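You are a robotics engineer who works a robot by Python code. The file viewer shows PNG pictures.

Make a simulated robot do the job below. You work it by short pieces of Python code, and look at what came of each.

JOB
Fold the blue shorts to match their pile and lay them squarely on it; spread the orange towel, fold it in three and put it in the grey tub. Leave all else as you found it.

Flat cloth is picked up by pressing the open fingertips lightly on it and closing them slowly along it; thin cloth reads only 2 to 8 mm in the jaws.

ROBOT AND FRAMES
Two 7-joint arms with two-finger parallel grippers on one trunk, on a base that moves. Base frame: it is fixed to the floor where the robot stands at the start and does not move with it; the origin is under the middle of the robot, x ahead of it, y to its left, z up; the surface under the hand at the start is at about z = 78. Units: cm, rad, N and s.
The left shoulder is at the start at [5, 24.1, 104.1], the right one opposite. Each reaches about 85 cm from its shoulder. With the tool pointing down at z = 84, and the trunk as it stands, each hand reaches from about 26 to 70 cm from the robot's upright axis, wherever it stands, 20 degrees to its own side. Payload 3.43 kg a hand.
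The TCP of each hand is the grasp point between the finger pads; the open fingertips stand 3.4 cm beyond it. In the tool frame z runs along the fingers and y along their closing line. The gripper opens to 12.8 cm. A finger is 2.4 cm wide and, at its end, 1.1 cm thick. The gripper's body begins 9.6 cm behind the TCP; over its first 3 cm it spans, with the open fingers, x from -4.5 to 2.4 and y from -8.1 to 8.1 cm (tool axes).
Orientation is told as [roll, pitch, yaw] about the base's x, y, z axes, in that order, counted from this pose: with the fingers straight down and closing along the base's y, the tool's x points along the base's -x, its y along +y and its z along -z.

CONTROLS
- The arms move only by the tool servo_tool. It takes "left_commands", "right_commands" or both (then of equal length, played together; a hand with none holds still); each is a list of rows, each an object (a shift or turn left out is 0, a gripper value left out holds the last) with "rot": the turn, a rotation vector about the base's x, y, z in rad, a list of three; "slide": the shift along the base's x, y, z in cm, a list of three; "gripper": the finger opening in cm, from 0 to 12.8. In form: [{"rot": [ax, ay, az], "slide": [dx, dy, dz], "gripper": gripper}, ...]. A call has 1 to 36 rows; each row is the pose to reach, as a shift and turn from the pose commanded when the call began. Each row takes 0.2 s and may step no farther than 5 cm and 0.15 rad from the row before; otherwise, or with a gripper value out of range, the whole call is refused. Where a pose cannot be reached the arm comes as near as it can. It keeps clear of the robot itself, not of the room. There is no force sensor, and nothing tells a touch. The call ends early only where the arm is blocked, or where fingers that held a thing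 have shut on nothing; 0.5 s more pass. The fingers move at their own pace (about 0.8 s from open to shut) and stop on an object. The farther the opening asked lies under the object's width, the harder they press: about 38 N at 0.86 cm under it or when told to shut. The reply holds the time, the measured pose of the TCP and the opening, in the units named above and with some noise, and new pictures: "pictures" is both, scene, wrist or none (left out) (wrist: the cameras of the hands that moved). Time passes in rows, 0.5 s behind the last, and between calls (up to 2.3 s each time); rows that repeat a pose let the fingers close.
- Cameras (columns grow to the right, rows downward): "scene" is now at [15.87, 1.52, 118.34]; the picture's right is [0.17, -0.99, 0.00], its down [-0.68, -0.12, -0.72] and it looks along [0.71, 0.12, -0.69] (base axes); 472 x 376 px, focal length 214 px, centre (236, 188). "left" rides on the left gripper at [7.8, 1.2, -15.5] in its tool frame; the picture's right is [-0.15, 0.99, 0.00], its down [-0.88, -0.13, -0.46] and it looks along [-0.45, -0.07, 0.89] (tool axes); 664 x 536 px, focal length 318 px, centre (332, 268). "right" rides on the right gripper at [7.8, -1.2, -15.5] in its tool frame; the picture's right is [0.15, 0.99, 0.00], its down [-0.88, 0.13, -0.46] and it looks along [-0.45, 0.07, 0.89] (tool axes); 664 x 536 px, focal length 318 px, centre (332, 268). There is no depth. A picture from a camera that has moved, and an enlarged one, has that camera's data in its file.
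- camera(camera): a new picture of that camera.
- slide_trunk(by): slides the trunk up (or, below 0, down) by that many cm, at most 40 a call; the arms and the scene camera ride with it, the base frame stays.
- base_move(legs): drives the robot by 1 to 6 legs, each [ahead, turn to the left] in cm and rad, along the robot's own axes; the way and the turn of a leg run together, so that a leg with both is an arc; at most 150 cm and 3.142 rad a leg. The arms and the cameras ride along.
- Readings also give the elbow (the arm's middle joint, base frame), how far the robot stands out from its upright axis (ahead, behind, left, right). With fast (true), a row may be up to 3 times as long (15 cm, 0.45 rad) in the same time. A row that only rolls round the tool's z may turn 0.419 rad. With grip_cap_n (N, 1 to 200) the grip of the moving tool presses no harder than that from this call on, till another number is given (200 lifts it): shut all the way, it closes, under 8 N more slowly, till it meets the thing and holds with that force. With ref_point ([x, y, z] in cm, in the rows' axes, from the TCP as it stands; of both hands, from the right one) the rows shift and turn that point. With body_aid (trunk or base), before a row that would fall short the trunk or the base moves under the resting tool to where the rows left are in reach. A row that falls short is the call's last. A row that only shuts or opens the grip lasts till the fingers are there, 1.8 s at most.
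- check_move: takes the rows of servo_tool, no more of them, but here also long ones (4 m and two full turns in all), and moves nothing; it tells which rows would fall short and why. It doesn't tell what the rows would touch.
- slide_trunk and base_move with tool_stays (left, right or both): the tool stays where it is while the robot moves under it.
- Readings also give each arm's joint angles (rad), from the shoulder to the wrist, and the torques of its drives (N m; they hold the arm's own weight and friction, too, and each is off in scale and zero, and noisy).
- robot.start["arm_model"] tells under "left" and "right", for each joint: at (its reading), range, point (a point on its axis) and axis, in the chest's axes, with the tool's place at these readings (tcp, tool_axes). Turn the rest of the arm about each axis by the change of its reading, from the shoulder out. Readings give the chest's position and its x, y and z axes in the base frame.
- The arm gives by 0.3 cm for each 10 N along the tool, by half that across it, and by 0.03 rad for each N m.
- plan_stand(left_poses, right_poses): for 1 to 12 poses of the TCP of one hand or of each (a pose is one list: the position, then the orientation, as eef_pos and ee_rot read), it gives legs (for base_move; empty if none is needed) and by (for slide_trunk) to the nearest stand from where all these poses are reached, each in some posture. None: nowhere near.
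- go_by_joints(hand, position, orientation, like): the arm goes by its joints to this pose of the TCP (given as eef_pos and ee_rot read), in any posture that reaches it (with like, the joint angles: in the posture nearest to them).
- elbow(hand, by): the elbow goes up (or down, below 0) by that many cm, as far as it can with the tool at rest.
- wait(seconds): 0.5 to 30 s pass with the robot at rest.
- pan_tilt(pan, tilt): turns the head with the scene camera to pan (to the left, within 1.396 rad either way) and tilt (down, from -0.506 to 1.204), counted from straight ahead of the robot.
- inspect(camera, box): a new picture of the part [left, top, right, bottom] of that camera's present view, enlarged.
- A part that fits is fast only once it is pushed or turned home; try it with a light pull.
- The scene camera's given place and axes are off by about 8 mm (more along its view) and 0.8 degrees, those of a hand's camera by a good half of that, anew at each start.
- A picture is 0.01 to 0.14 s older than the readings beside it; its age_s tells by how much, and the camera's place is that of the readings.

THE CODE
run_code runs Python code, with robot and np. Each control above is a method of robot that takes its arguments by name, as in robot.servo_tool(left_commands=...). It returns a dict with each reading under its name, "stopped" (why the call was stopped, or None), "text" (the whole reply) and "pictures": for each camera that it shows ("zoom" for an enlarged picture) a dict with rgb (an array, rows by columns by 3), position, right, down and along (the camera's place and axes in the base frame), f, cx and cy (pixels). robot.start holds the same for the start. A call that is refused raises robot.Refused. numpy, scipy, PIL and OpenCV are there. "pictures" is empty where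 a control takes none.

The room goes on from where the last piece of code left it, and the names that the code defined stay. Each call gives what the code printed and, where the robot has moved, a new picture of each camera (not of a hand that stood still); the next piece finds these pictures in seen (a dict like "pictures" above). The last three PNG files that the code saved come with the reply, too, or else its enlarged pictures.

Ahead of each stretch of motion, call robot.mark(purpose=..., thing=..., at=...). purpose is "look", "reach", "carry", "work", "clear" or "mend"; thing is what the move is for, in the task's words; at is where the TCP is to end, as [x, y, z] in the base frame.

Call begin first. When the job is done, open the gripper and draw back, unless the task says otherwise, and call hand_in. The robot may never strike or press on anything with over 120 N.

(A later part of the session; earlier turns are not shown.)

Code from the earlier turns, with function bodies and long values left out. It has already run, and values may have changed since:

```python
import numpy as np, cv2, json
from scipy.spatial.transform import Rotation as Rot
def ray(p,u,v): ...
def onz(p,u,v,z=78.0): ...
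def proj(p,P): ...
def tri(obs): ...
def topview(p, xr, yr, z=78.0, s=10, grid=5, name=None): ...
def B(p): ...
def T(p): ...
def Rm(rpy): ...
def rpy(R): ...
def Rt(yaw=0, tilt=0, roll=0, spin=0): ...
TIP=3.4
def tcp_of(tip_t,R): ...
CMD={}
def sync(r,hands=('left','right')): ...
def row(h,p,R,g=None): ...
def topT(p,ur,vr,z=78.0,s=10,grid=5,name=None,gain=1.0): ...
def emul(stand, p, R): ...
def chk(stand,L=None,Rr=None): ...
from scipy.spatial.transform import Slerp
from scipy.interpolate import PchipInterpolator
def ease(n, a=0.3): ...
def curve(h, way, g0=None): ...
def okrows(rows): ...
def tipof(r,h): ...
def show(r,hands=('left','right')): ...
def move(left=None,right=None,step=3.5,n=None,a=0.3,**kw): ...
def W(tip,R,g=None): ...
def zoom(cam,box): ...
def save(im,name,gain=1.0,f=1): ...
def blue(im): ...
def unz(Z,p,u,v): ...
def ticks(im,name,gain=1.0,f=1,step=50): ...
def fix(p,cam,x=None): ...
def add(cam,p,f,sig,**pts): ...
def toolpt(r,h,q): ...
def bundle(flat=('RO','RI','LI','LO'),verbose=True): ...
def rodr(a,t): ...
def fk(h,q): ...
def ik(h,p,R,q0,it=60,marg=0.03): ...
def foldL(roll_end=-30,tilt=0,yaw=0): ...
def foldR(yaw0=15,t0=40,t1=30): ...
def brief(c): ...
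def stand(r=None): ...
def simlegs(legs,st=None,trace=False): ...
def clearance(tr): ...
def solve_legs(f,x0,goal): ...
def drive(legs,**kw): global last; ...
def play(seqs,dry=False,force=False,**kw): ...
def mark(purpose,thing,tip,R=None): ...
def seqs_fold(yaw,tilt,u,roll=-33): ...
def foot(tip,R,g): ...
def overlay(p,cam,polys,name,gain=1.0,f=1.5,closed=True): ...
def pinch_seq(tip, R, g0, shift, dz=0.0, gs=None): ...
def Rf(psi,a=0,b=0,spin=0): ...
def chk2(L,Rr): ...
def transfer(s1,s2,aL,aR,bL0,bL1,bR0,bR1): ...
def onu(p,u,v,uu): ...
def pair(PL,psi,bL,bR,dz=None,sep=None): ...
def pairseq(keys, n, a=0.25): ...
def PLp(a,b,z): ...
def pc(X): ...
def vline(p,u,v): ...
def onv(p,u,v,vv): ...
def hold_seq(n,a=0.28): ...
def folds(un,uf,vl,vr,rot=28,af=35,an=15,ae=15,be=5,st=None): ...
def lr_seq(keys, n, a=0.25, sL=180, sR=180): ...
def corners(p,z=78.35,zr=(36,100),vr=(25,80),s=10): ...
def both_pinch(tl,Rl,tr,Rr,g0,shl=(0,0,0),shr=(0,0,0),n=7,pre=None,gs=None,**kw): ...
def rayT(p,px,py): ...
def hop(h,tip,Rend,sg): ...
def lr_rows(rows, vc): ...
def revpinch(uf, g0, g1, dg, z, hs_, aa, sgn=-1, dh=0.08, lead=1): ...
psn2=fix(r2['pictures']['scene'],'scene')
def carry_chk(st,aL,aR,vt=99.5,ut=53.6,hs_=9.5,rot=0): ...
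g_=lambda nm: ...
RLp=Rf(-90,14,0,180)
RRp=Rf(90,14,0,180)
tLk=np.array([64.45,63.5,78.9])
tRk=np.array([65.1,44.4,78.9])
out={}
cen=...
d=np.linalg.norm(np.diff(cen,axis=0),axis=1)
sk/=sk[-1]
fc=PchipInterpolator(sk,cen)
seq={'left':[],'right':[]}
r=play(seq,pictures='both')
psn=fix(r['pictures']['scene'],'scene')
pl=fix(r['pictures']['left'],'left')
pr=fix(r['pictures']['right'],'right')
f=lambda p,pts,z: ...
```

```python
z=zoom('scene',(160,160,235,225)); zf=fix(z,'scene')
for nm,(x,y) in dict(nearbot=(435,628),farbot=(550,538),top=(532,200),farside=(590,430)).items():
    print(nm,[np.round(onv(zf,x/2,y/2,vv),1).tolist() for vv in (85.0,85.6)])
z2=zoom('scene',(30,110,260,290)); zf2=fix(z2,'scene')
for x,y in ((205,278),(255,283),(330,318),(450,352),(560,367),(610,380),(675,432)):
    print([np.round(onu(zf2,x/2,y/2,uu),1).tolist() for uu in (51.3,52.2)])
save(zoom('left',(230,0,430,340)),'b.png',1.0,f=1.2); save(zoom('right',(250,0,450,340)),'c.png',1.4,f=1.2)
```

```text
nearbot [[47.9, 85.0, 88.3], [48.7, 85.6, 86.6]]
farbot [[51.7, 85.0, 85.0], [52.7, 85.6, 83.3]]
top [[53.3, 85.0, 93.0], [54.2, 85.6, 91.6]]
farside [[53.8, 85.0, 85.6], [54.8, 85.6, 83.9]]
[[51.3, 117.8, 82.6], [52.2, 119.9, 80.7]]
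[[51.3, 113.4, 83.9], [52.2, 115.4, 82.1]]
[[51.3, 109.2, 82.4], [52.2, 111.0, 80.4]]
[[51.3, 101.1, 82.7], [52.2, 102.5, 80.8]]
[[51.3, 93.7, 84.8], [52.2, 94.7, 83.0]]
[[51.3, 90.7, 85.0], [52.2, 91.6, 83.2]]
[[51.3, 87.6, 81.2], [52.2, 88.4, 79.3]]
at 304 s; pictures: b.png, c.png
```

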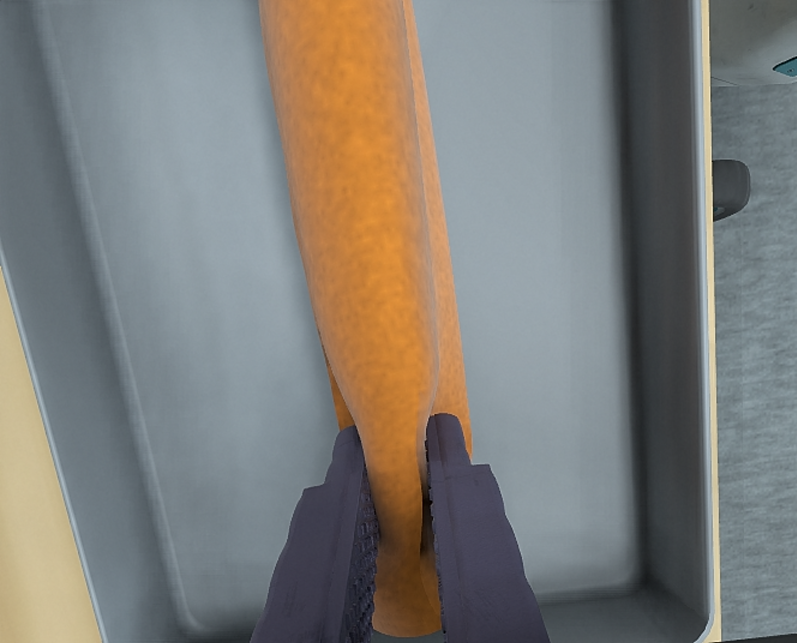

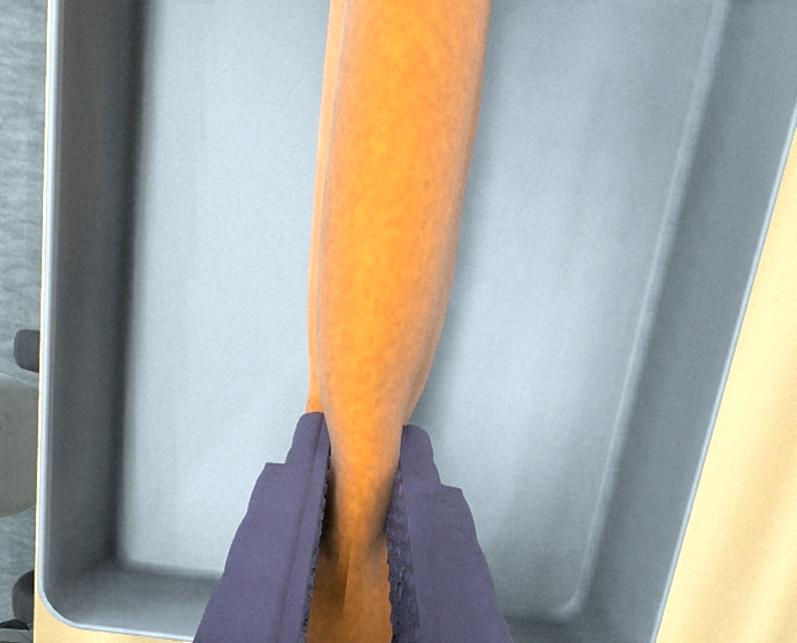

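```python
def two(c,du=0.12,hs_=9.55,g=None):
    c=np.array(c,float)
    return (tcp_of(c+[-du,hs_,0],RLp),RLp,g),(tcp_of(c+[du,-hs_,0],RRp),RRp,g)
pts=[(53.5,100.1,87.0),(54.4,100.2,85.8),(55.1,100.3,84.4),(55.2,100.3,83.2),(54.8,100.3,82.3),(54.2,100.3,81.6),(53.8,100.3,80.9),(53.6,100.3,80.3)]
seq={'left':[two(c)[0] for c in pts],'right':[two(c)[1] for c in pts]}
mark('carry','orange towel, folded, down into the grey tub',[53.5,109.85,80.3],RLp)
r=play(seq,pictures='both')
save(zoom('scene',(60,130,240,270)),'a.png',1.3,f=2)
```

```text
left tip(T) [ 53.6  109.78  80.6 ] err [ 0.09 -0.05  0.29] rerr 0.010 gap 1.66 q [1.412, 1.588, -1.52, 1.929, -1.368, 1.382, -1.265] tau [4.78, 2.18, 3.85, -0.66, -1.0, 1.04, -0.07] elb [ 25. 125. 110.]
right tip(T) [53.77 90.83 80.51] err [0.03 0.07 0.21] rerr 0.008 gap 1.85 q [1.606, -0.234, -1.712, 1.388, -1.527, 1.183, 0.049] tau [12.64, 0.1, 6.18, -0.33, 0.26, 0.42, 0.21] elb [ 53.  54. 111.]
t 305.9 chest z 109.97 {}
at 306 s; pictures: scene, right, left, a.png
```

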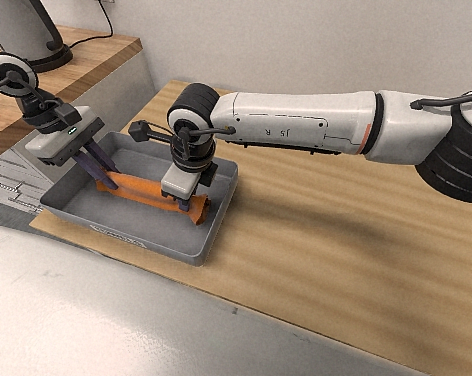

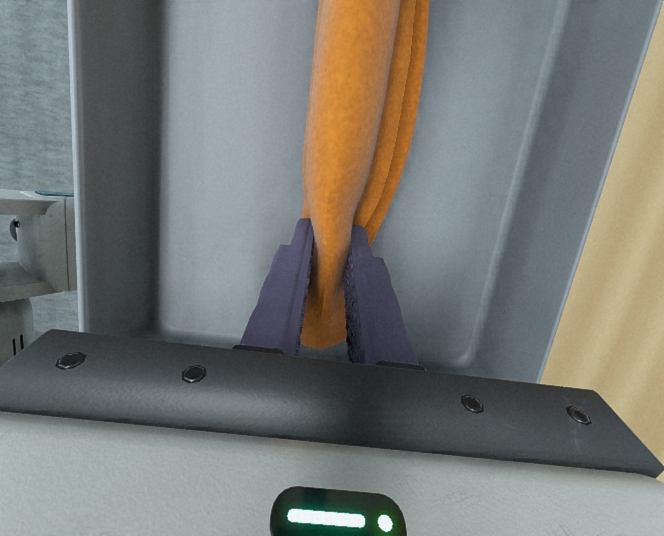

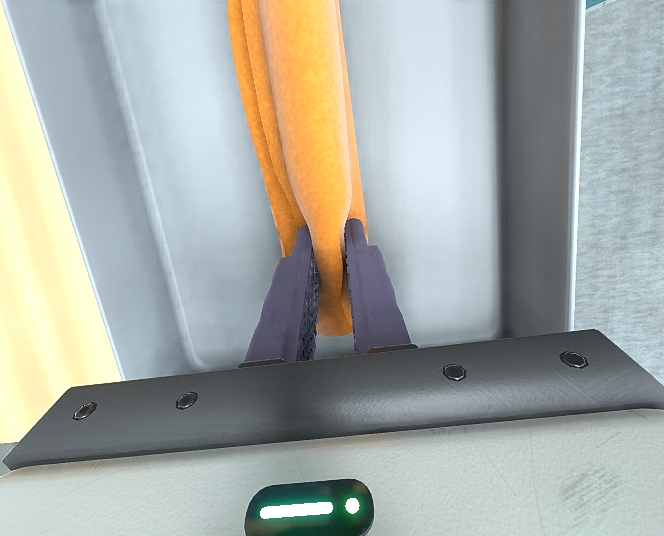

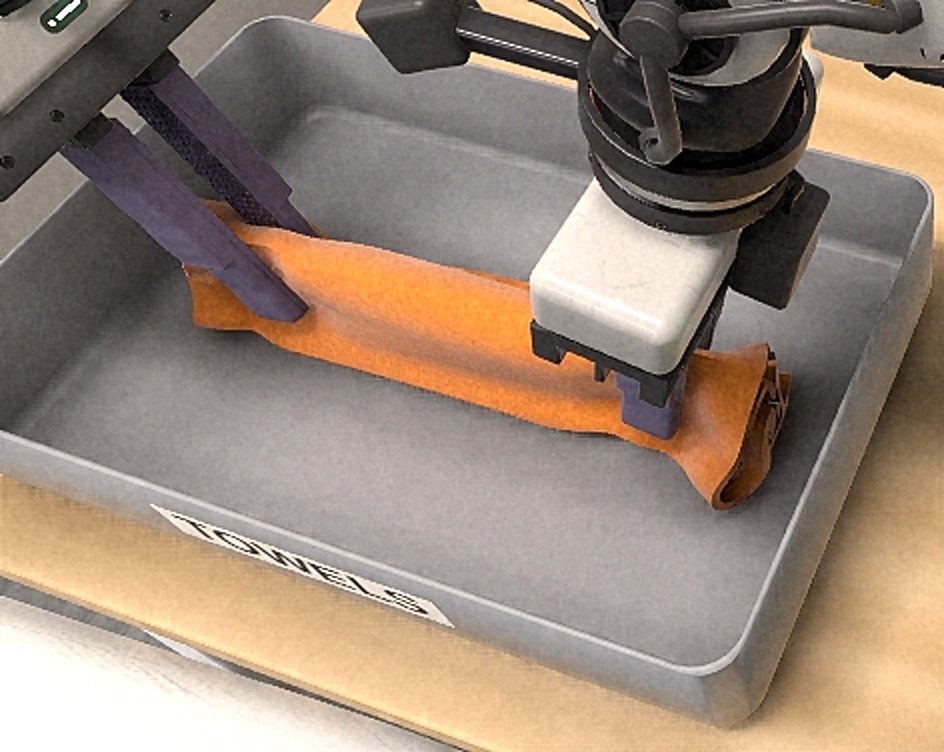

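```python
pl2=fix(r['pictures']['left'],'left'); pr2=fix(r['pictures']['right'],'right'); ps2=fix(r['pictures']['scene'],'scene')
def prof(p,z,vr,ur=(62,68)):
    im=topT(p,ur,vr,z=z,s=20,grid=0).astype(float).mean(2).mean(1); U=ur[1]-np.arange(len(im))/20
    d=im-cv2.GaussianBlur(im.reshape(-1,1),(0,0),12).ravel(); k=np.argmax(d[15:-15])+15
    return round(U[k],2)
for zz in (78,78.5,79,79.5):
    print(zz,'L hi/lo',prof(pl,zz,(104,114)),prof(pl2,zz,(104,114)),'R hi/lo',prof(pr,zz,(86,96)),prof(pr2,zz,(86,96)),'S',prof(psn2,zz,(104,114)),prof(psn2,zz,(88,96)))
save(zoom('scene',(160,175,235,240)),'a.png',1.3,f=2)
save(zoom('scene',(75,150,150,215)),'b.png',1.3,f=2)
```

```text
78 L hi/lo 65.7 65.8 R hi/lo 65.8 65.85 S 65.95 65.85
78.5 L hi/lo 65.45 65.5 R hi/lo 65.6 65.55 S 65.55 65.45
79 L hi/lo 65.2 65.2 R hi/lo 65.35 65.25 S 65.2 65.1
79.5 L hi/lo 65.0 64.9 R hi/lo 65.1 64.95 S 64.8 64.7
at 306 s; pictures: a.png, b.png
```

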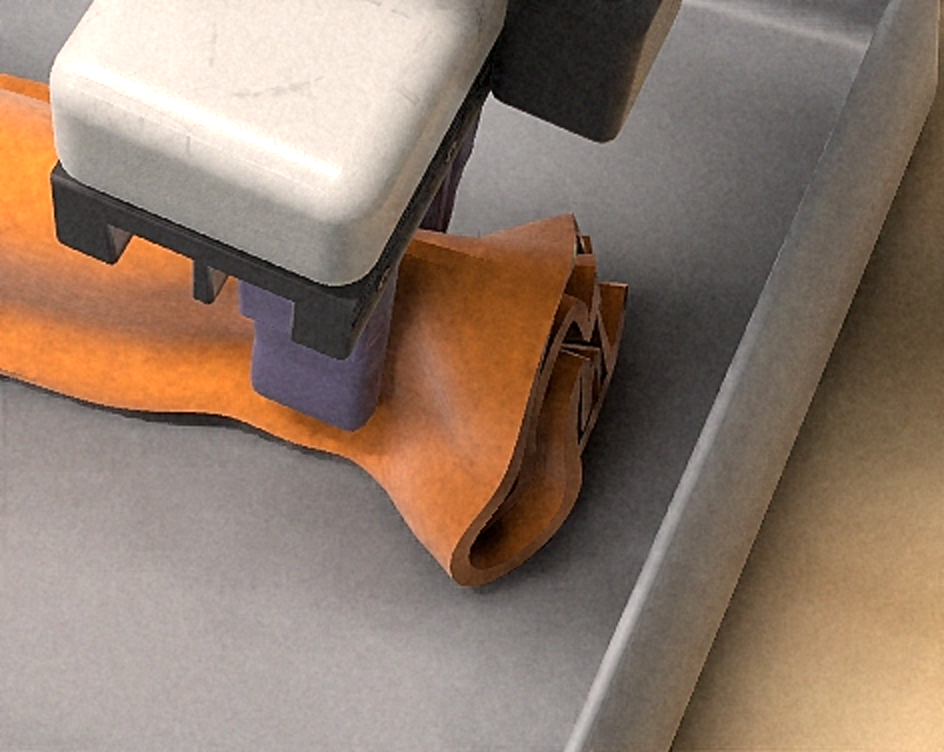

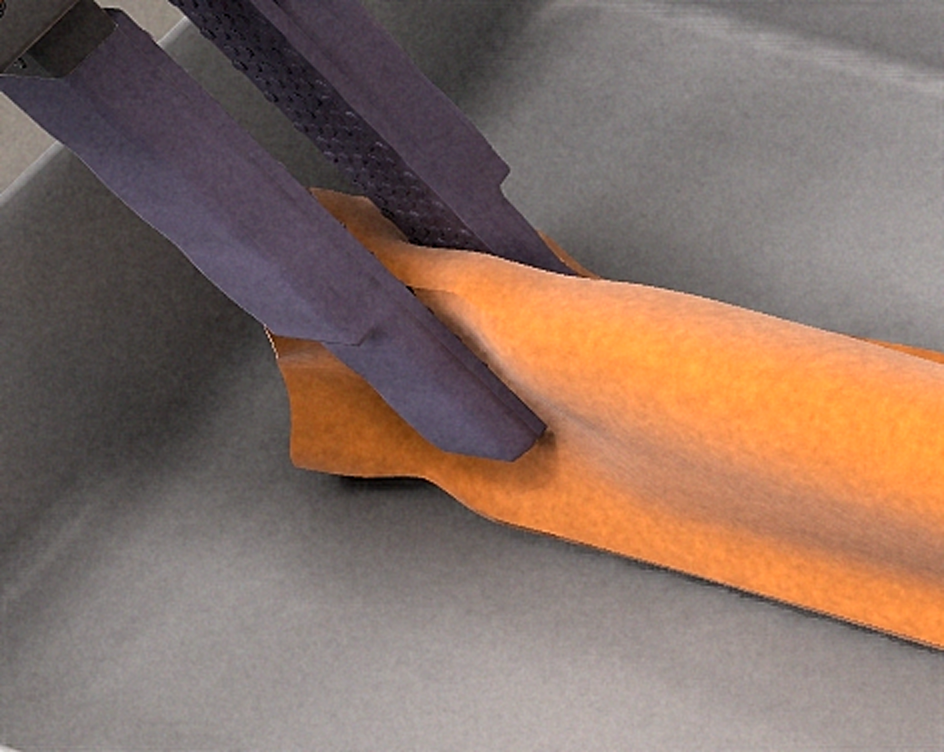

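```python
pts=[((53.8,100.3,80.1),0),((53.95,100.3,79.85),2.1),((53.95,100.3,79.55),2.4)]
seq={'left':[two(c,g=g)[0] for c,g in pts],'right':[two(c,g=g)[1] for c,g in pts]}
mark('work','orange towel: lay it flat in the tub',[53.8,109.85,79.55],RLp)
r=play(seq,pictures='both')
save(zoom('scene',(60,130,240,270)),'a.png',1.3,f=2)
```

```text
left tip(T) [ 54.03 109.81  79.86] err [ 0.17 -0.03  0.31] rerr 0.009 gap 2.38 q [1.398, 1.571, -1.527, 1.911, -1.379, 1.365, -1.271] tau [3.62, 2.6, 2.77, -0.59, -1.06, 1.79, -0.02] elb [ 25. 124. 110.]
right tip(T) [54.1  90.76 79.87] err [0.02 0.   0.32] rerr 0.003 gap 2.59 q [1.593, -0.236, -1.721, 1.37, -1.529, 1.178, 0.035] tau [11.44, -0.53, 5.08, -0.41, 0.25, 0.17, 0.01] elb [ 53.  54. 110.]
t 307.4 chest z 109.96 {}
at 307 s; pictures: scene, right, left, a.png
```

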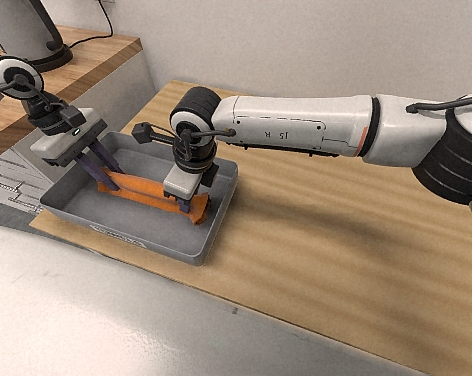

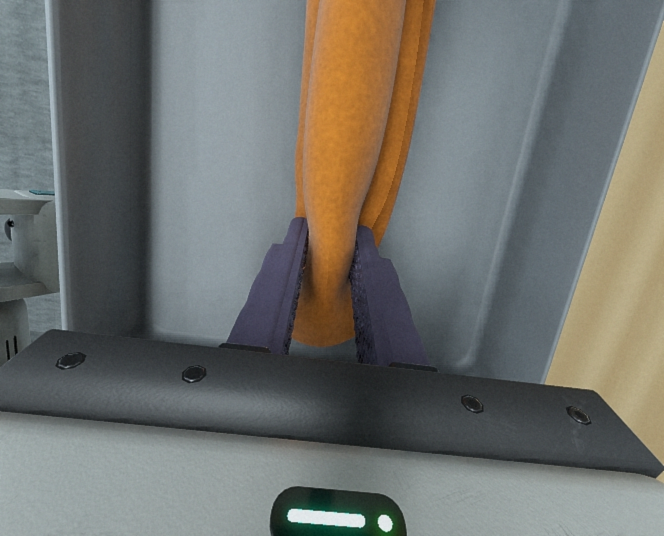

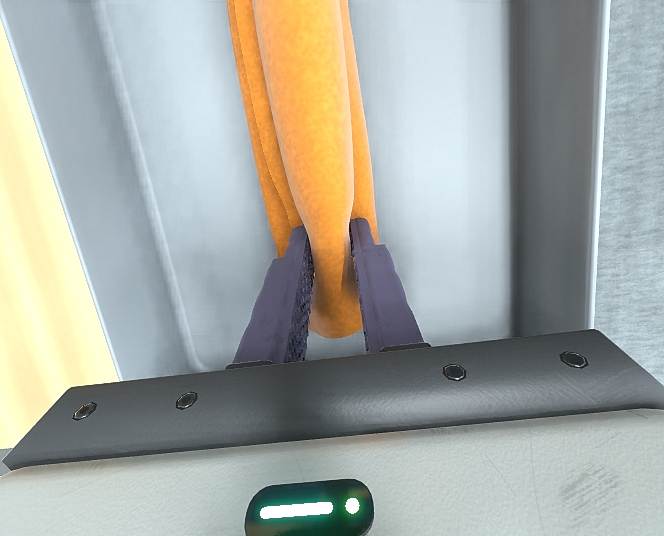

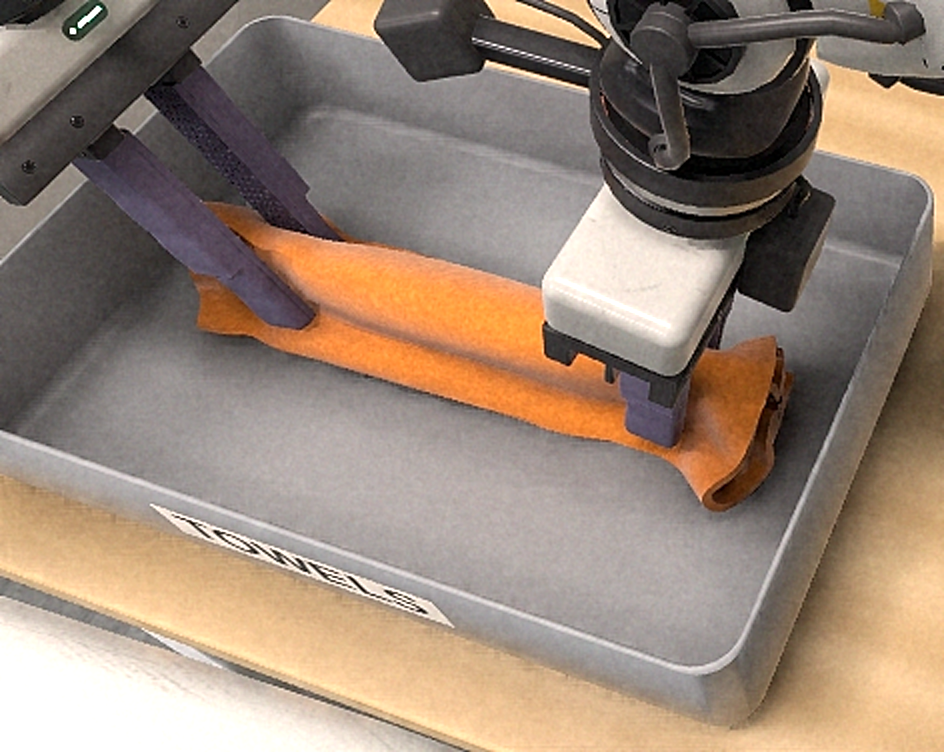

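```python
gs=list(np.arange(3.05,12.5,0.66))
pts=[((53.9,100.3,79.55-0.12*min(1,i/5)),float(g)) for i,g in enumerate(gs)]
print(gs[-1])
seq={'left':[two(c,g=g)[0] for c,g in pts],'right':[two(c,g=g)[1] for c,g in pts]}
r=play(seq,pictures='both')
save(zoom('scene',(60,130,240,270)),'a.png',1.3,f=2)
```

```text
12.290000000000003
left tip(T) [ 53.74 109.83  79.46] err [-0.04 -0.03  0.03] rerr 0.001 gap 12.29 q [1.388, 1.573, -1.527, 1.918, -1.386, 1.361, -1.264] tau [7.58, 1.6, 6.02, 0.63, 0.43, -0.09, -0.05] elb [ 25. 125. 110.]
right tip(T) [54.06 90.75 79.49] err [0.02 0.01 0.06] rerr 0.005 gap 12.31 q [1.59, -0.237, -1.728, 1.372, -1.536, 1.175, 0.04] tau [14.01, 0.06, 8.22, -0.5, 0.17, -0.45, 0.07] elb [ 53.  55. 110.]
t 330.0 chest z 109.96 {}
at 330 s; pictures: scene, right, left, a.png
```

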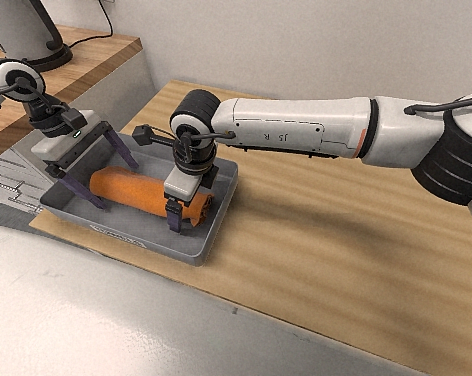

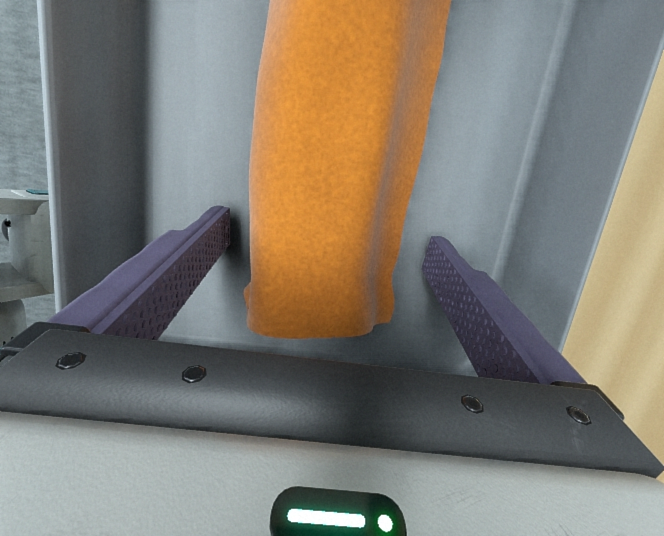

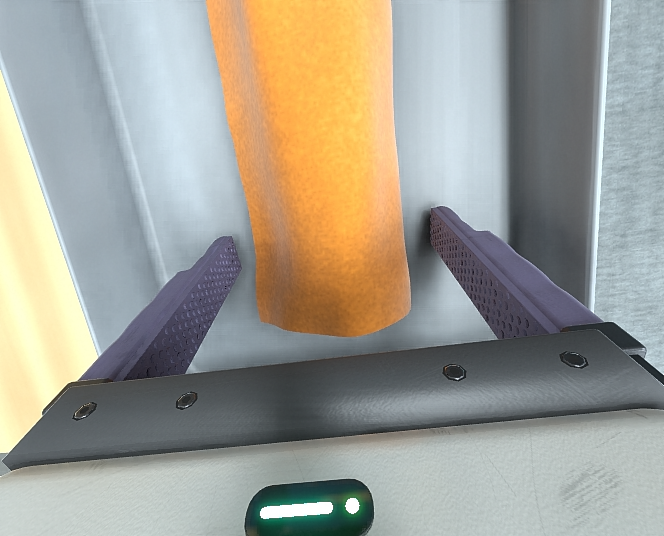

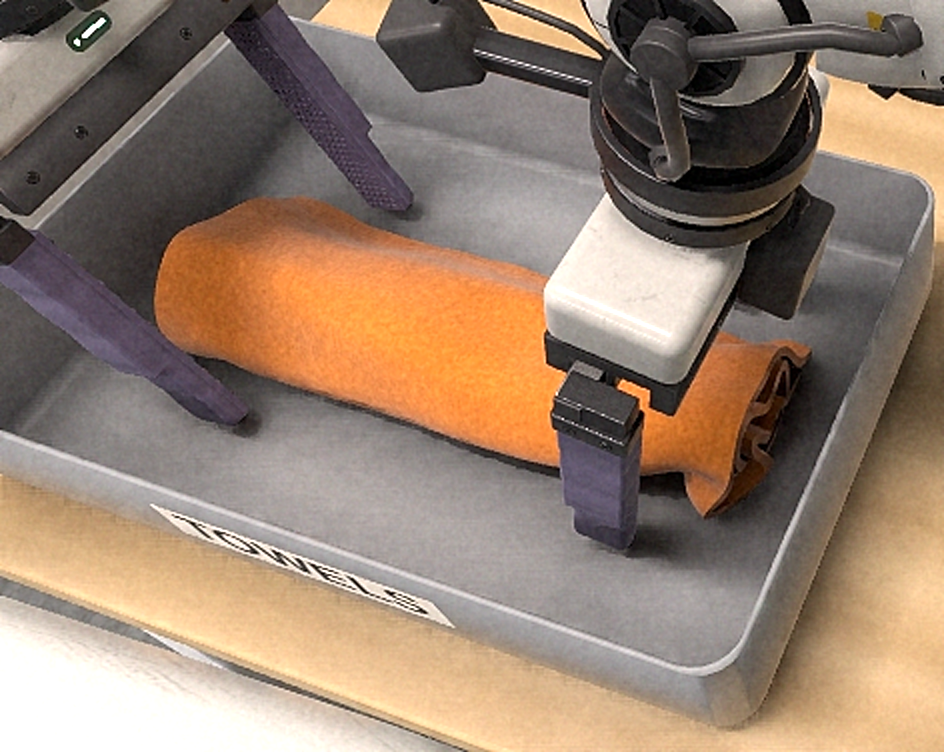

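```python
save(zoom('scene',(165,175,235,240)),'a.png',1.5,f=2)
psn=fix(r['pictures']['scene'],'scene'); pl=fix(r['pictures']['left'],'left'); pr=fix(r['pictures']['right'],'right')
a_=topT(pl,(38,70),(80,122),z=79.5,s=14,grid=5); b_=topT(pr,(38,70),(80,122),z=79.5,s=14,grid=5,gain=1.3)
save(np.vstack([a_,b_]),'b.png')
save(zoom('scene',(75,150,150,215)),'c.png',1.3,f=1.5)
```

```text
at 330 s; pictures: a.png, b.png, c.png
```

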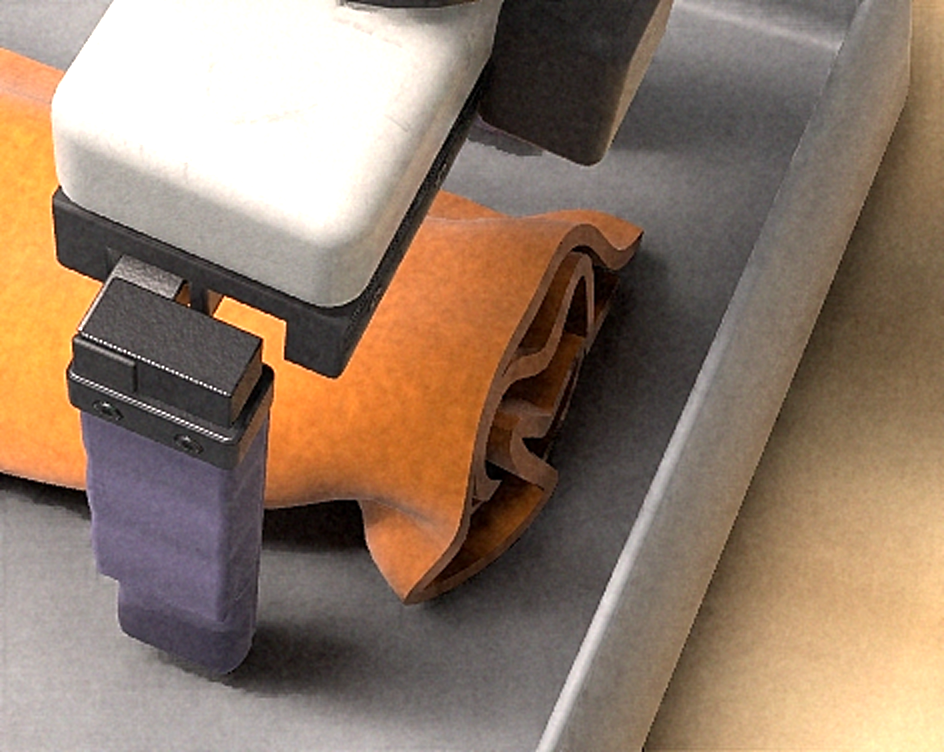

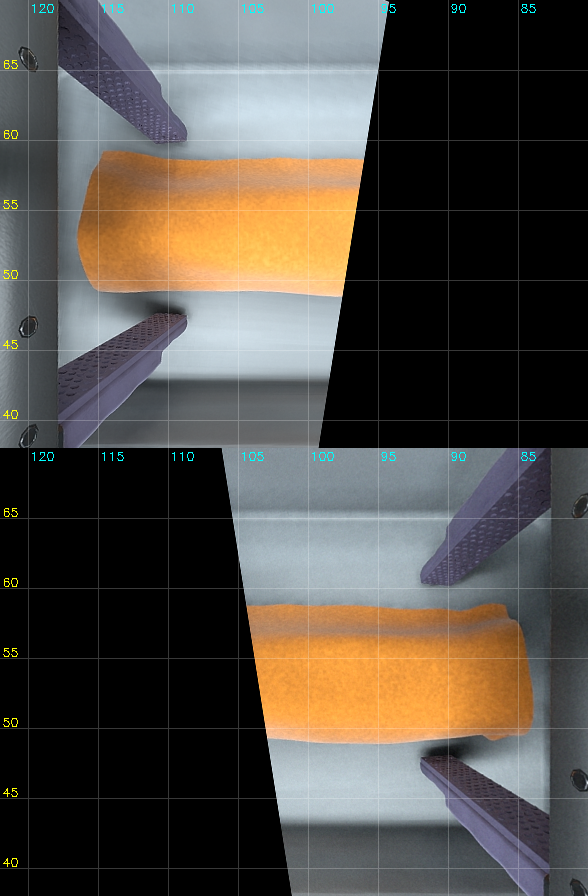

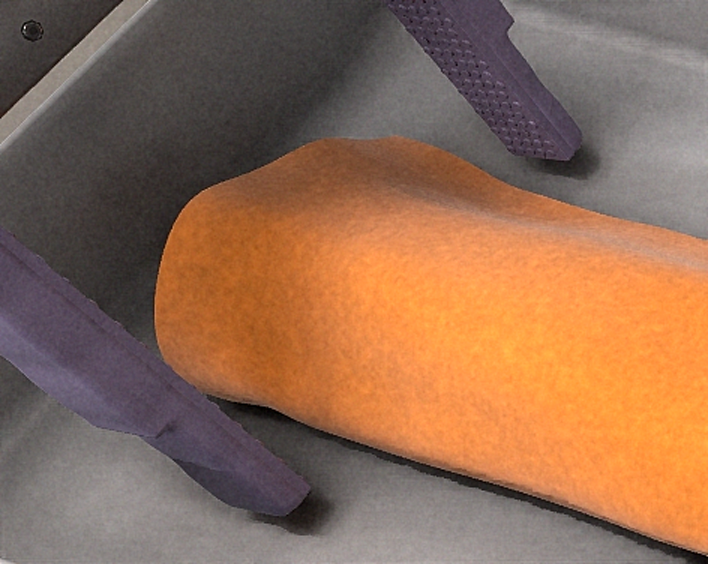

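```python
def plan_chk(st,aL,aR,bb,hs_=11,aHi=None):
    out=[]
    for sg,aa in ((1,aL),(-1,aR)):
        ah=aa if aHi is None else aHi
        P=[((52,86),aa,bb),((50.6,79.8),aa,bb),((53,95),aa,bb/2),((57,114),ah,0),((62.5,110),ah,0),((55,101),aa,0),((48.5,95),aa,0),((53,88),aa,-12),((58.5,81),aa,-25)]
        out.append([(st,[u,100.3+sg*hs_,z],Rf(-90*sg,a_,b_*sg,180)) for (u,z),a_,b_ in P])
    return brief(chk2(*out))
for st in (None,(18.24,69.25,10),(18.24,69.25,15),(12,69.25,0),(10,69.25,15)):
    for aL,aR,bb in ((14,14,0),(14,14,12),(14,22,12)):
        print(st,aL,aR,bb,plan_chk(st,aL,aR,bb))
```

```text
None 14 14 0 R:row 4, 5, 6, 9|row 4: the arm would meet the robot's body|5.8
None 14 14 12 R:row 4, 5, 6, 9|row 4: the arm would meet the robot's body|5.2
None 14 22 12 OK
(18.24, 69.25, 10) 14 14 0 OK
(18.24, 69.25, 10) 14 14 12 OK
(18.24, 69.25, 10) 14 22 12 OK
(18.24, 69.25, 15) 14 14 0 OK
(18.24, 69.25, 15) 14 14 12 OK
(18.24, 69.25, 15) 14 22 12 OK
(12, 69.25, 0) 14 14 0 R:row 4, 5, 6, 9|row 4: the arm would meet the robot's body|10.8
(12, 69.25, 0) 14 14 12 R:row 4, 5, 6, 9|row 4: the arm would meet the robot's body|9.5
(12, 69.25, 0) 14 22 12 R:row 4, 5, 6, 9|row 4: the arm would meet the robot's body|2.3
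(10, 69.25, 15) 14 14 0 L:row 4, 5, 9|row 4: joint 6 at its end (1 is at the shoulder)|1.8
(10, 69.25, 15) 14 14 12 L:row 4, 5, 9|row 4: joint 6 at its end (1 is at the shoulder)|1.8
(10, 69.25, 15) 14 22 12 L:row 4, 5, 9|row 4: joint 6 at its end (1 is at the shoulder)|1.8
at 330 s; pictures: scene
```

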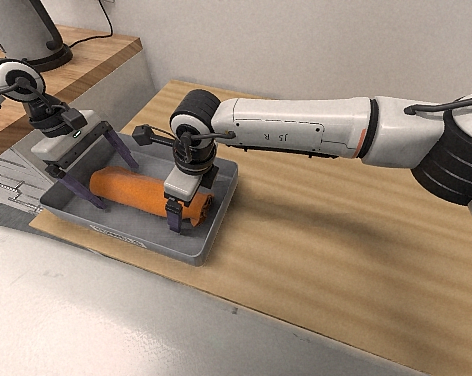

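```python
z=zoom('scene',(60,130,240,270)); zf=fix(z,'scene')
for nm,(x,y) in dict(up_mid=(450,253),up_L=(290,197),up_R=(740,340),low_mid=(420,420),low_L=(230,362),low_R=(670,472)).items():
    print(nm,[np.round(onu(zf,x/2,y/2,uu),1).tolist() for uu in ((54.5,55.5,56.5) if nm[:2]=='up' else (49.3,50,50.7))])
z=zoom('scene',(165,175,235,240)); zf=fix(z,'scene')
# right end profile: intersect scene rays with the sheet of wrist-camera rays through the end's outline
ol=[(246,290),(250,330),(275,337),(330,337),(372,333),(378,324),(392,321)]
for nm,(x,y) in dict(c2=(408,600),a=(465,520),b=(480,420),c=(505,350),d=(540,275),e=(575,228),val=(615,262),hem=(640,235),f1hem=(480,490),w1=(520,440),botend=(550,485)).items():
    o,d=ray(zf,x/2,y/2); ts=np.linspace(40,65,501); P=o+ts[:,None]*d; q=proj(pr,P)
    yy=np.interp(q[:,0],[a for a,b in ol],[b for a,b in ol]); k=np.argmin(abs(q[:,1]-yy))
    print(nm,np.round(T(P[k]),1),np.round(q[k]))
```

```text
up_mid [[54.5, 100.4, 85.6], [55.5, 101.7, 83.9], [56.5, 102.9, 82.3]]
up_L [[54.5, 108.1, 86.5], [55.5, 109.7, 84.8], [56.5, 111.3, 83.2]]
up_R [[54.5, 86.9, 85.3], [55.5, 87.5, 83.6], [56.5, 88.2, 81.9]]
low_mid [[49.3, 101.0, 79.5], [50.0, 102.2, 77.7], [50.7, 103.4, 75.9]]
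low_L [[49.3, 111.3, 79.3], [50.0, 112.9, 77.5], [50.7, 114.5, 75.7]]
low_R [[49.3, 88.1, 82.3], [50.0, 88.8, 80.6], [50.7, 89.4, 79.0]]
c2 [49.1 86.9 79.4] [243. 290.]
a [50.  85.8 81.6] [249. 322.]
b [51.4 85.9 83.2] [268. 335.]
c [52.8 86.  83.3] [295. 337.]
d [54.7 86.1 83.1] [331. 337.]
e [56.4 86.1 82.3] [359. 334.]
val [56.7 85.5 80.9] [360. 334.]
hem [58.5 85.8 79.3] [384. 323.]
f1hem [50.4 85.6 82.3] [253. 331.]
w1 [51.7 85.3 82.2] [275. 337.]
botend [51.5 84.7 81.1] [274. 337.]
at 330 s; pictures: 600_zoom.png, 601_zoom.png
```

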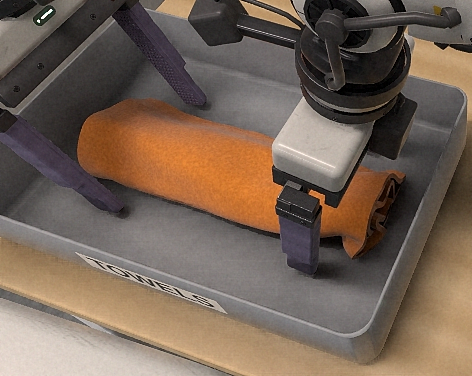

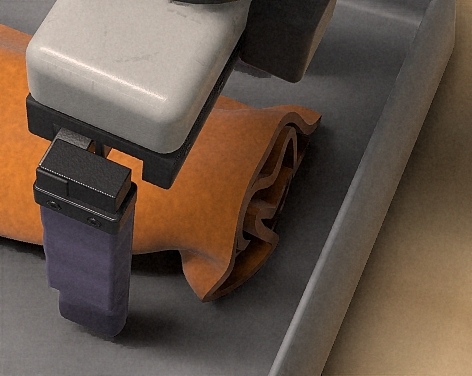

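```python
pts=[((53.9,100.3,79.0),None),((53.9,100.3,78.6),None),((53.9,100.3,78.45),None)]
seq={'left':[two(c,g=g)[0] for c,g in pts],'right':[two(c,g=g)[1] for c,g in pts]}
mark('mend','orange towel in the tub: feel the floor height',[53.8,109.85,78.45],RLp)
r=play(seq,pictures='none')
```

```text
left tip(T) [ 53.74 109.8   78.66] err [-0.04 -0.06  0.21] rerr 0.001 gap 12.29 q [1.37, 1.566, -1.536, 1.911, -1.393, 1.337, -1.269] tau [6.42, 1.27, 5.16, 0.52, -0.16, -0.74, -0.07] elb [ 25. 125. 110.]
right tip(T) [54.07 90.76 78.68] err [0.05 0.01 0.23] rerr 0.000 gap 12.31 q [1.573, -0.239, -1.738, 1.361, -1.541, 1.162, 0.031] tau [12.04, 0.35, 7.08, -0.35, 0.1, -0.27, -0.05] elb [ 53.  55. 110.]
t 331.1 chest z 109.97 {}
at 331 s; pictures: scene, right, left
```

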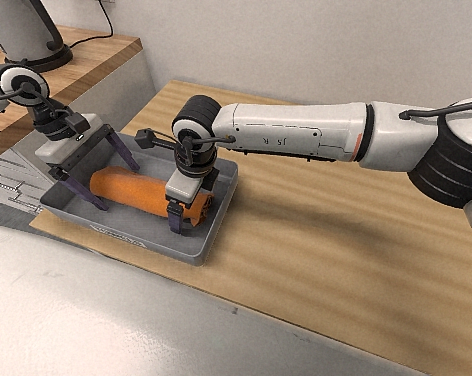

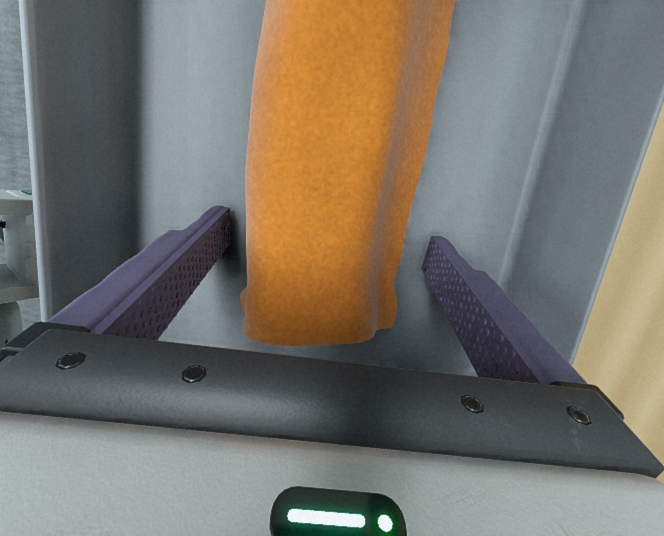

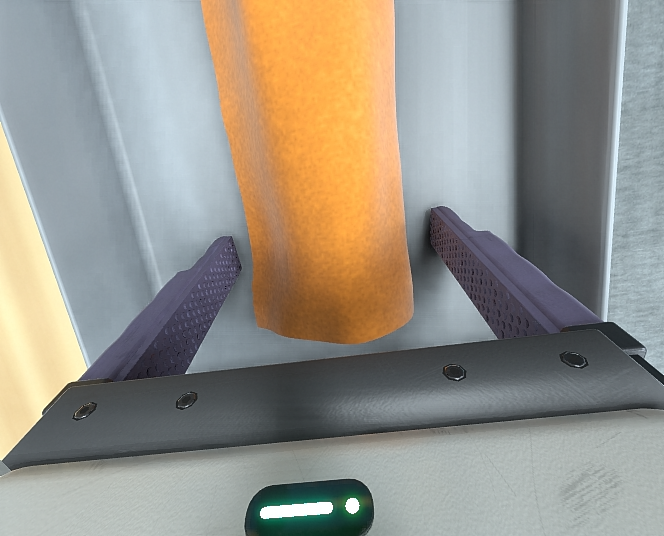

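```python
pl3=fix(r['pictures']['left'],'left') if r['pictures'] else fix(robot.camera(camera='left')['pictures']['left'],'left')
pr3=fix(robot.camera(camera='right')['pictures']['right'],'right')
def shifted(p,dt):
    q=dict(p); q['position']=p['position']+B(dt)-B([0,0,0]); return q
plo=shifted(pl3,[0.29,0,1.2]); pro=shifted(pr3,[0.03,0,1.19])
f=lambda p,pts,z:[np.round(T(onz(p,x,y,z)),1).tolist()[:2] for x,y in pts]
print('then crease1 R',f(pro,((385,245),(405,170),(422,90),(436,5)),78.9),'L',f(plo,((275,245),(255,170),(241,90),(230,5)),78.9))
print('then hem R',f(pro,((372,225),(395,165),(408,90),(421,5)),79.4),'L',f(plo,((292,220),(270,150),(254,80),(243,5)),79.4))
print('then crease2 R',f(pro,((296,215),(299,130),(306,5)),78.9),'L',f(plo,((378,240),(368,130),(350,5)),78.9))
print('now hem R',f(pr3,((396,320),(400,270),(416,180),(435,90),(453,5)),79.4),'L',f(pl3,((257,320),(248,230),(232,150),(216,70),(202,5)),79.4))
print('now front R',f(pr3,((247,280),(248,180),(257,80),(265,5)),81),'L',f(pl3,((412,300),(405,220),(397,120),(395,5)),81))
save(zoom('left',(180,0,330,350)),'a.png',1.0,f=1.3); save(zoom('right',(340,0,480,350)),'b.png',1.3,f=1.3)
```

```text
then crease1 R [[57.9, 90.9], [58.3, 95.7], [58.4, 100.3], [58.3, 104.6]] L [[57.9, 109.7], [58.3, 104.9], [58.2, 100.3], [57.9, 95.9]]
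then hem R [[56.7, 92.1], [57.5, 95.9], [57.5, 100.0], [57.4, 104.2]] L [[56.4, 108.2], [57.0, 103.9], [57.2, 100.0], [57.1, 96.3]]
then crease2 R [[51.9, 92.0], [51.5, 97.1], [51.1, 103.5]] L [[51.1, 110.3], [51.0, 103.6], [51.2, 97.0]]
now hem R [[59.0, 86.5], [58.6, 89.7], [58.6, 95.1], [58.6, 99.9], [58.7, 103.9]] L [[59.2, 114.2], [58.6, 108.4], [58.6, 103.8], [58.6, 99.6], [58.7, 96.6]]
now front R [[49.8, 88.4], [49.4, 93.7], [49.5, 98.5], [49.6, 101.7]] L [[49.5, 113.5], [49.5, 108.9], [49.5, 103.8], [49.1, 98.9]]
at 331 s; pictures: a.png, b.png
```

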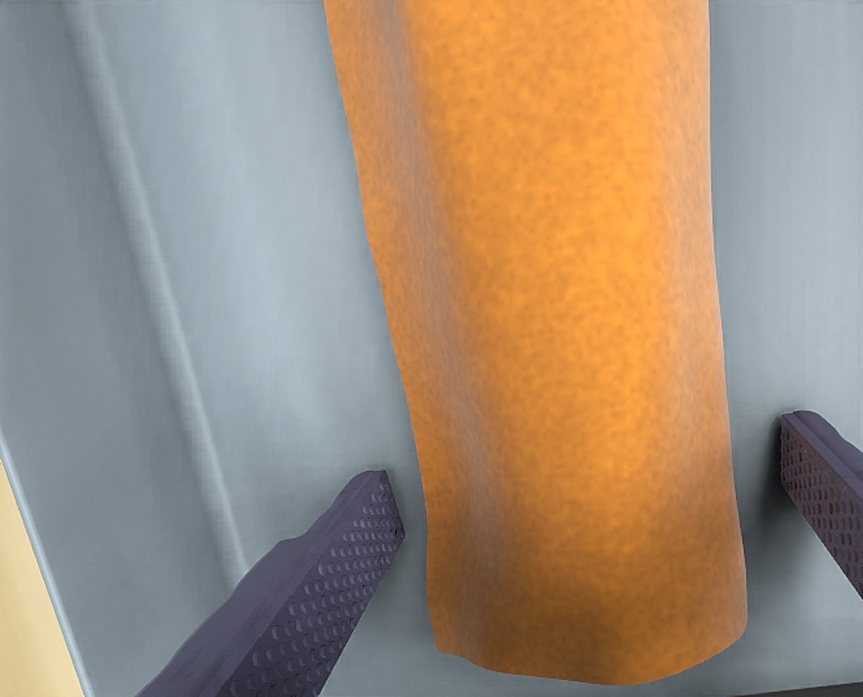

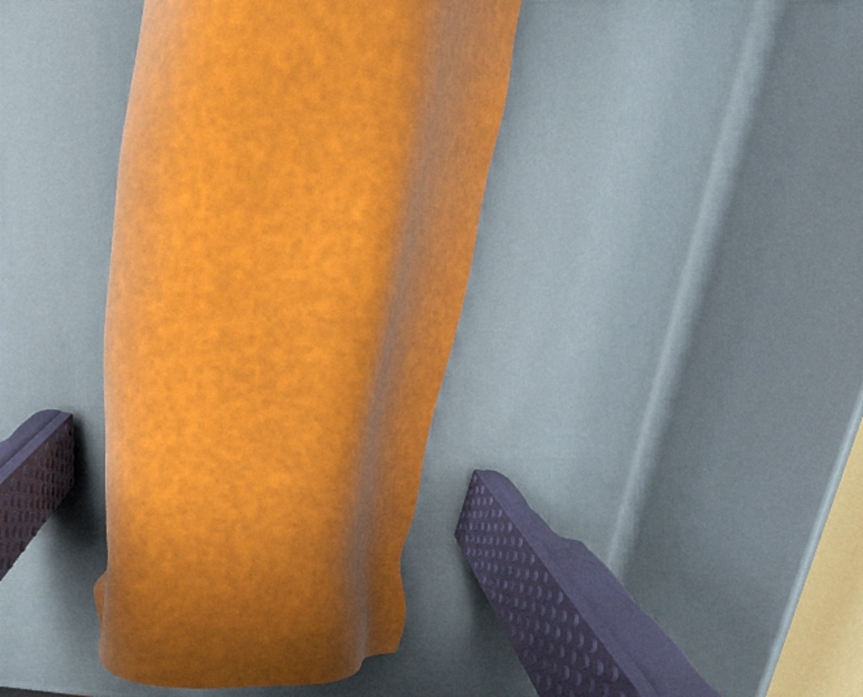

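```python
pts=[((53.9,100.3,79.5),12.3),((53.8,100.3,80.6),11.6),((53.4,100.3,80.9),10.0),((53.0,100.3,80.9),8.4),((52.7,100.3,80.85),7.1),((52.55,100.3,80.6),7.1),((52.5,100.3,79.9),7.1),((52.5,100.3,79.3),7.1)]
seq={'left':[two(c,du=0,g=g)[0] for c,g in pts],'right':[two(c,du=0,g=g)[1] for c,g in pts]}
mark('mend','orange towel in the tub: press on its far edge',[52.5,109.85,79.3],RLp)
r=play(seq,pictures='both')
save(zoom('scene',(160,170,240,240)),'a.png',1.5,f=2)
```

```text
left tip(T) [ 52.58 109.77  79.53] err [ 0.06 -0.09  0.23] rerr 0.007 gap 7.07 q [1.367, 1.613, -1.513, 1.962, -1.388, 1.347, -1.264] tau [5.0, 1.89, 4.31, 0.78, -0.04, -0.12, -0.05] elb [ 24. 125. 110.]
right tip(T) [52.49 90.77 79.49] err [-0.02  0.    0.19] rerr 0.006 gap 7.07 q [1.593, -0.236, -1.731, 1.424, -1.552, 1.166, 0.096] tau [12.63, 0.05, 6.87, 0.2, 0.17, -0.57, 0.09] elb [ 53.  54. 110.]
t 333.2 chest z 109.97 {}
at 333 s; pictures: scene, right, left, a.png
```

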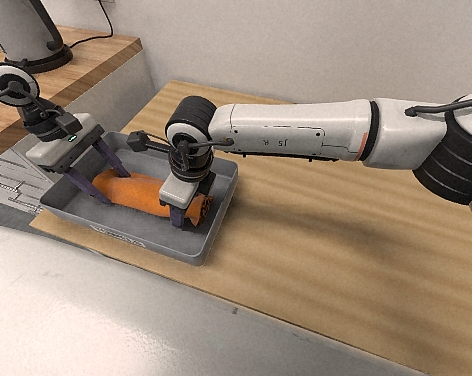

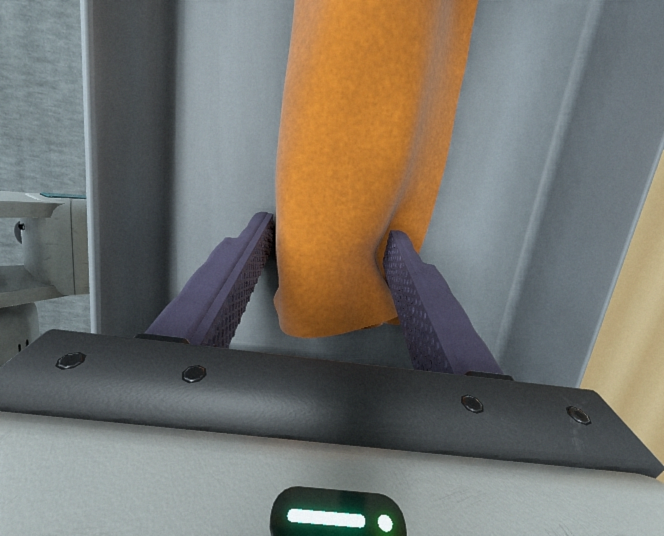

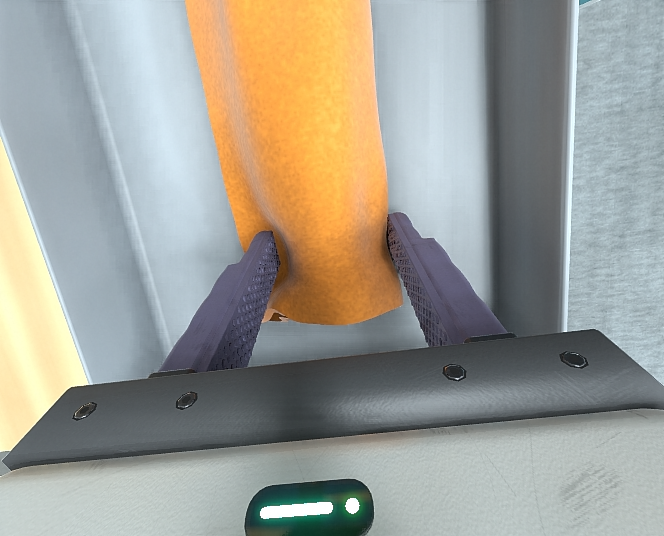

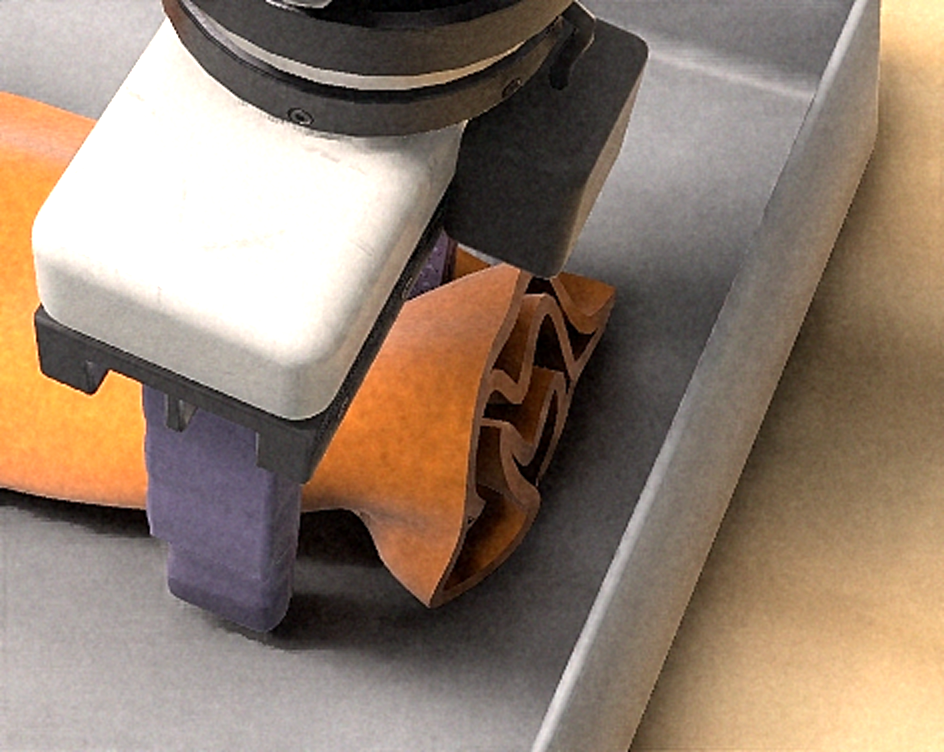

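```python
ref=zoom('scene',(160,170,240,275))
gs=[7.1,7.6,8.2,8.8,9.4,10.0,10.1]; gc=gs[1:]+[10.1]
pts=[((52.5+(g-7.1)/2,100.3,79.2),c) for g,c in zip(gs,gc)]
seq={'left':[two(c,du=0,g=g)[0] for c,g in pts],'right':[two(c,du=0,g=g)[1] for c,g in pts]}
mark('mend','orange towel in the tub: draw its far edge out flat',[55.9,109.85,79.2],RLp)
r=play(seq,pictures='both')
now=zoom('scene',(160,170,240,275))
save(np.hstack([ref['rgb'],now['rgb']]),'a.png',1.5,f=1.6)
save(zoom('scene',(165,160,245,230)),'b.png',1.5,f=2)
```

```text
left tip(T) [ 54.04 109.89  79.21] err [0.05 0.04 0.01] rerr 0.004 gap 9.95 q [1.361, 1.559, -1.508, 1.899, -1.382, 1.36, -1.272] tau [7.22, 1.55, 5.91, 0.5, 0.45, -0.06, -0.07] elb [ 25. 125. 110.]
right tip(T) [53.99 90.69 79.22] err [-0.01 -0.07  0.02] rerr 0.005 gap 10.04 q [1.581, -0.232, -1.728, 1.375, -1.538, 1.169, 0.033] tau [13.75, 0.63, 8.34, -0.09, 0.15, -0.46, -0.04] elb [ 53.  54. 110.]
t 334.7 chest z 109.95 {}
at 335 s; pictures: scene, right, left, a.png, b.png
```

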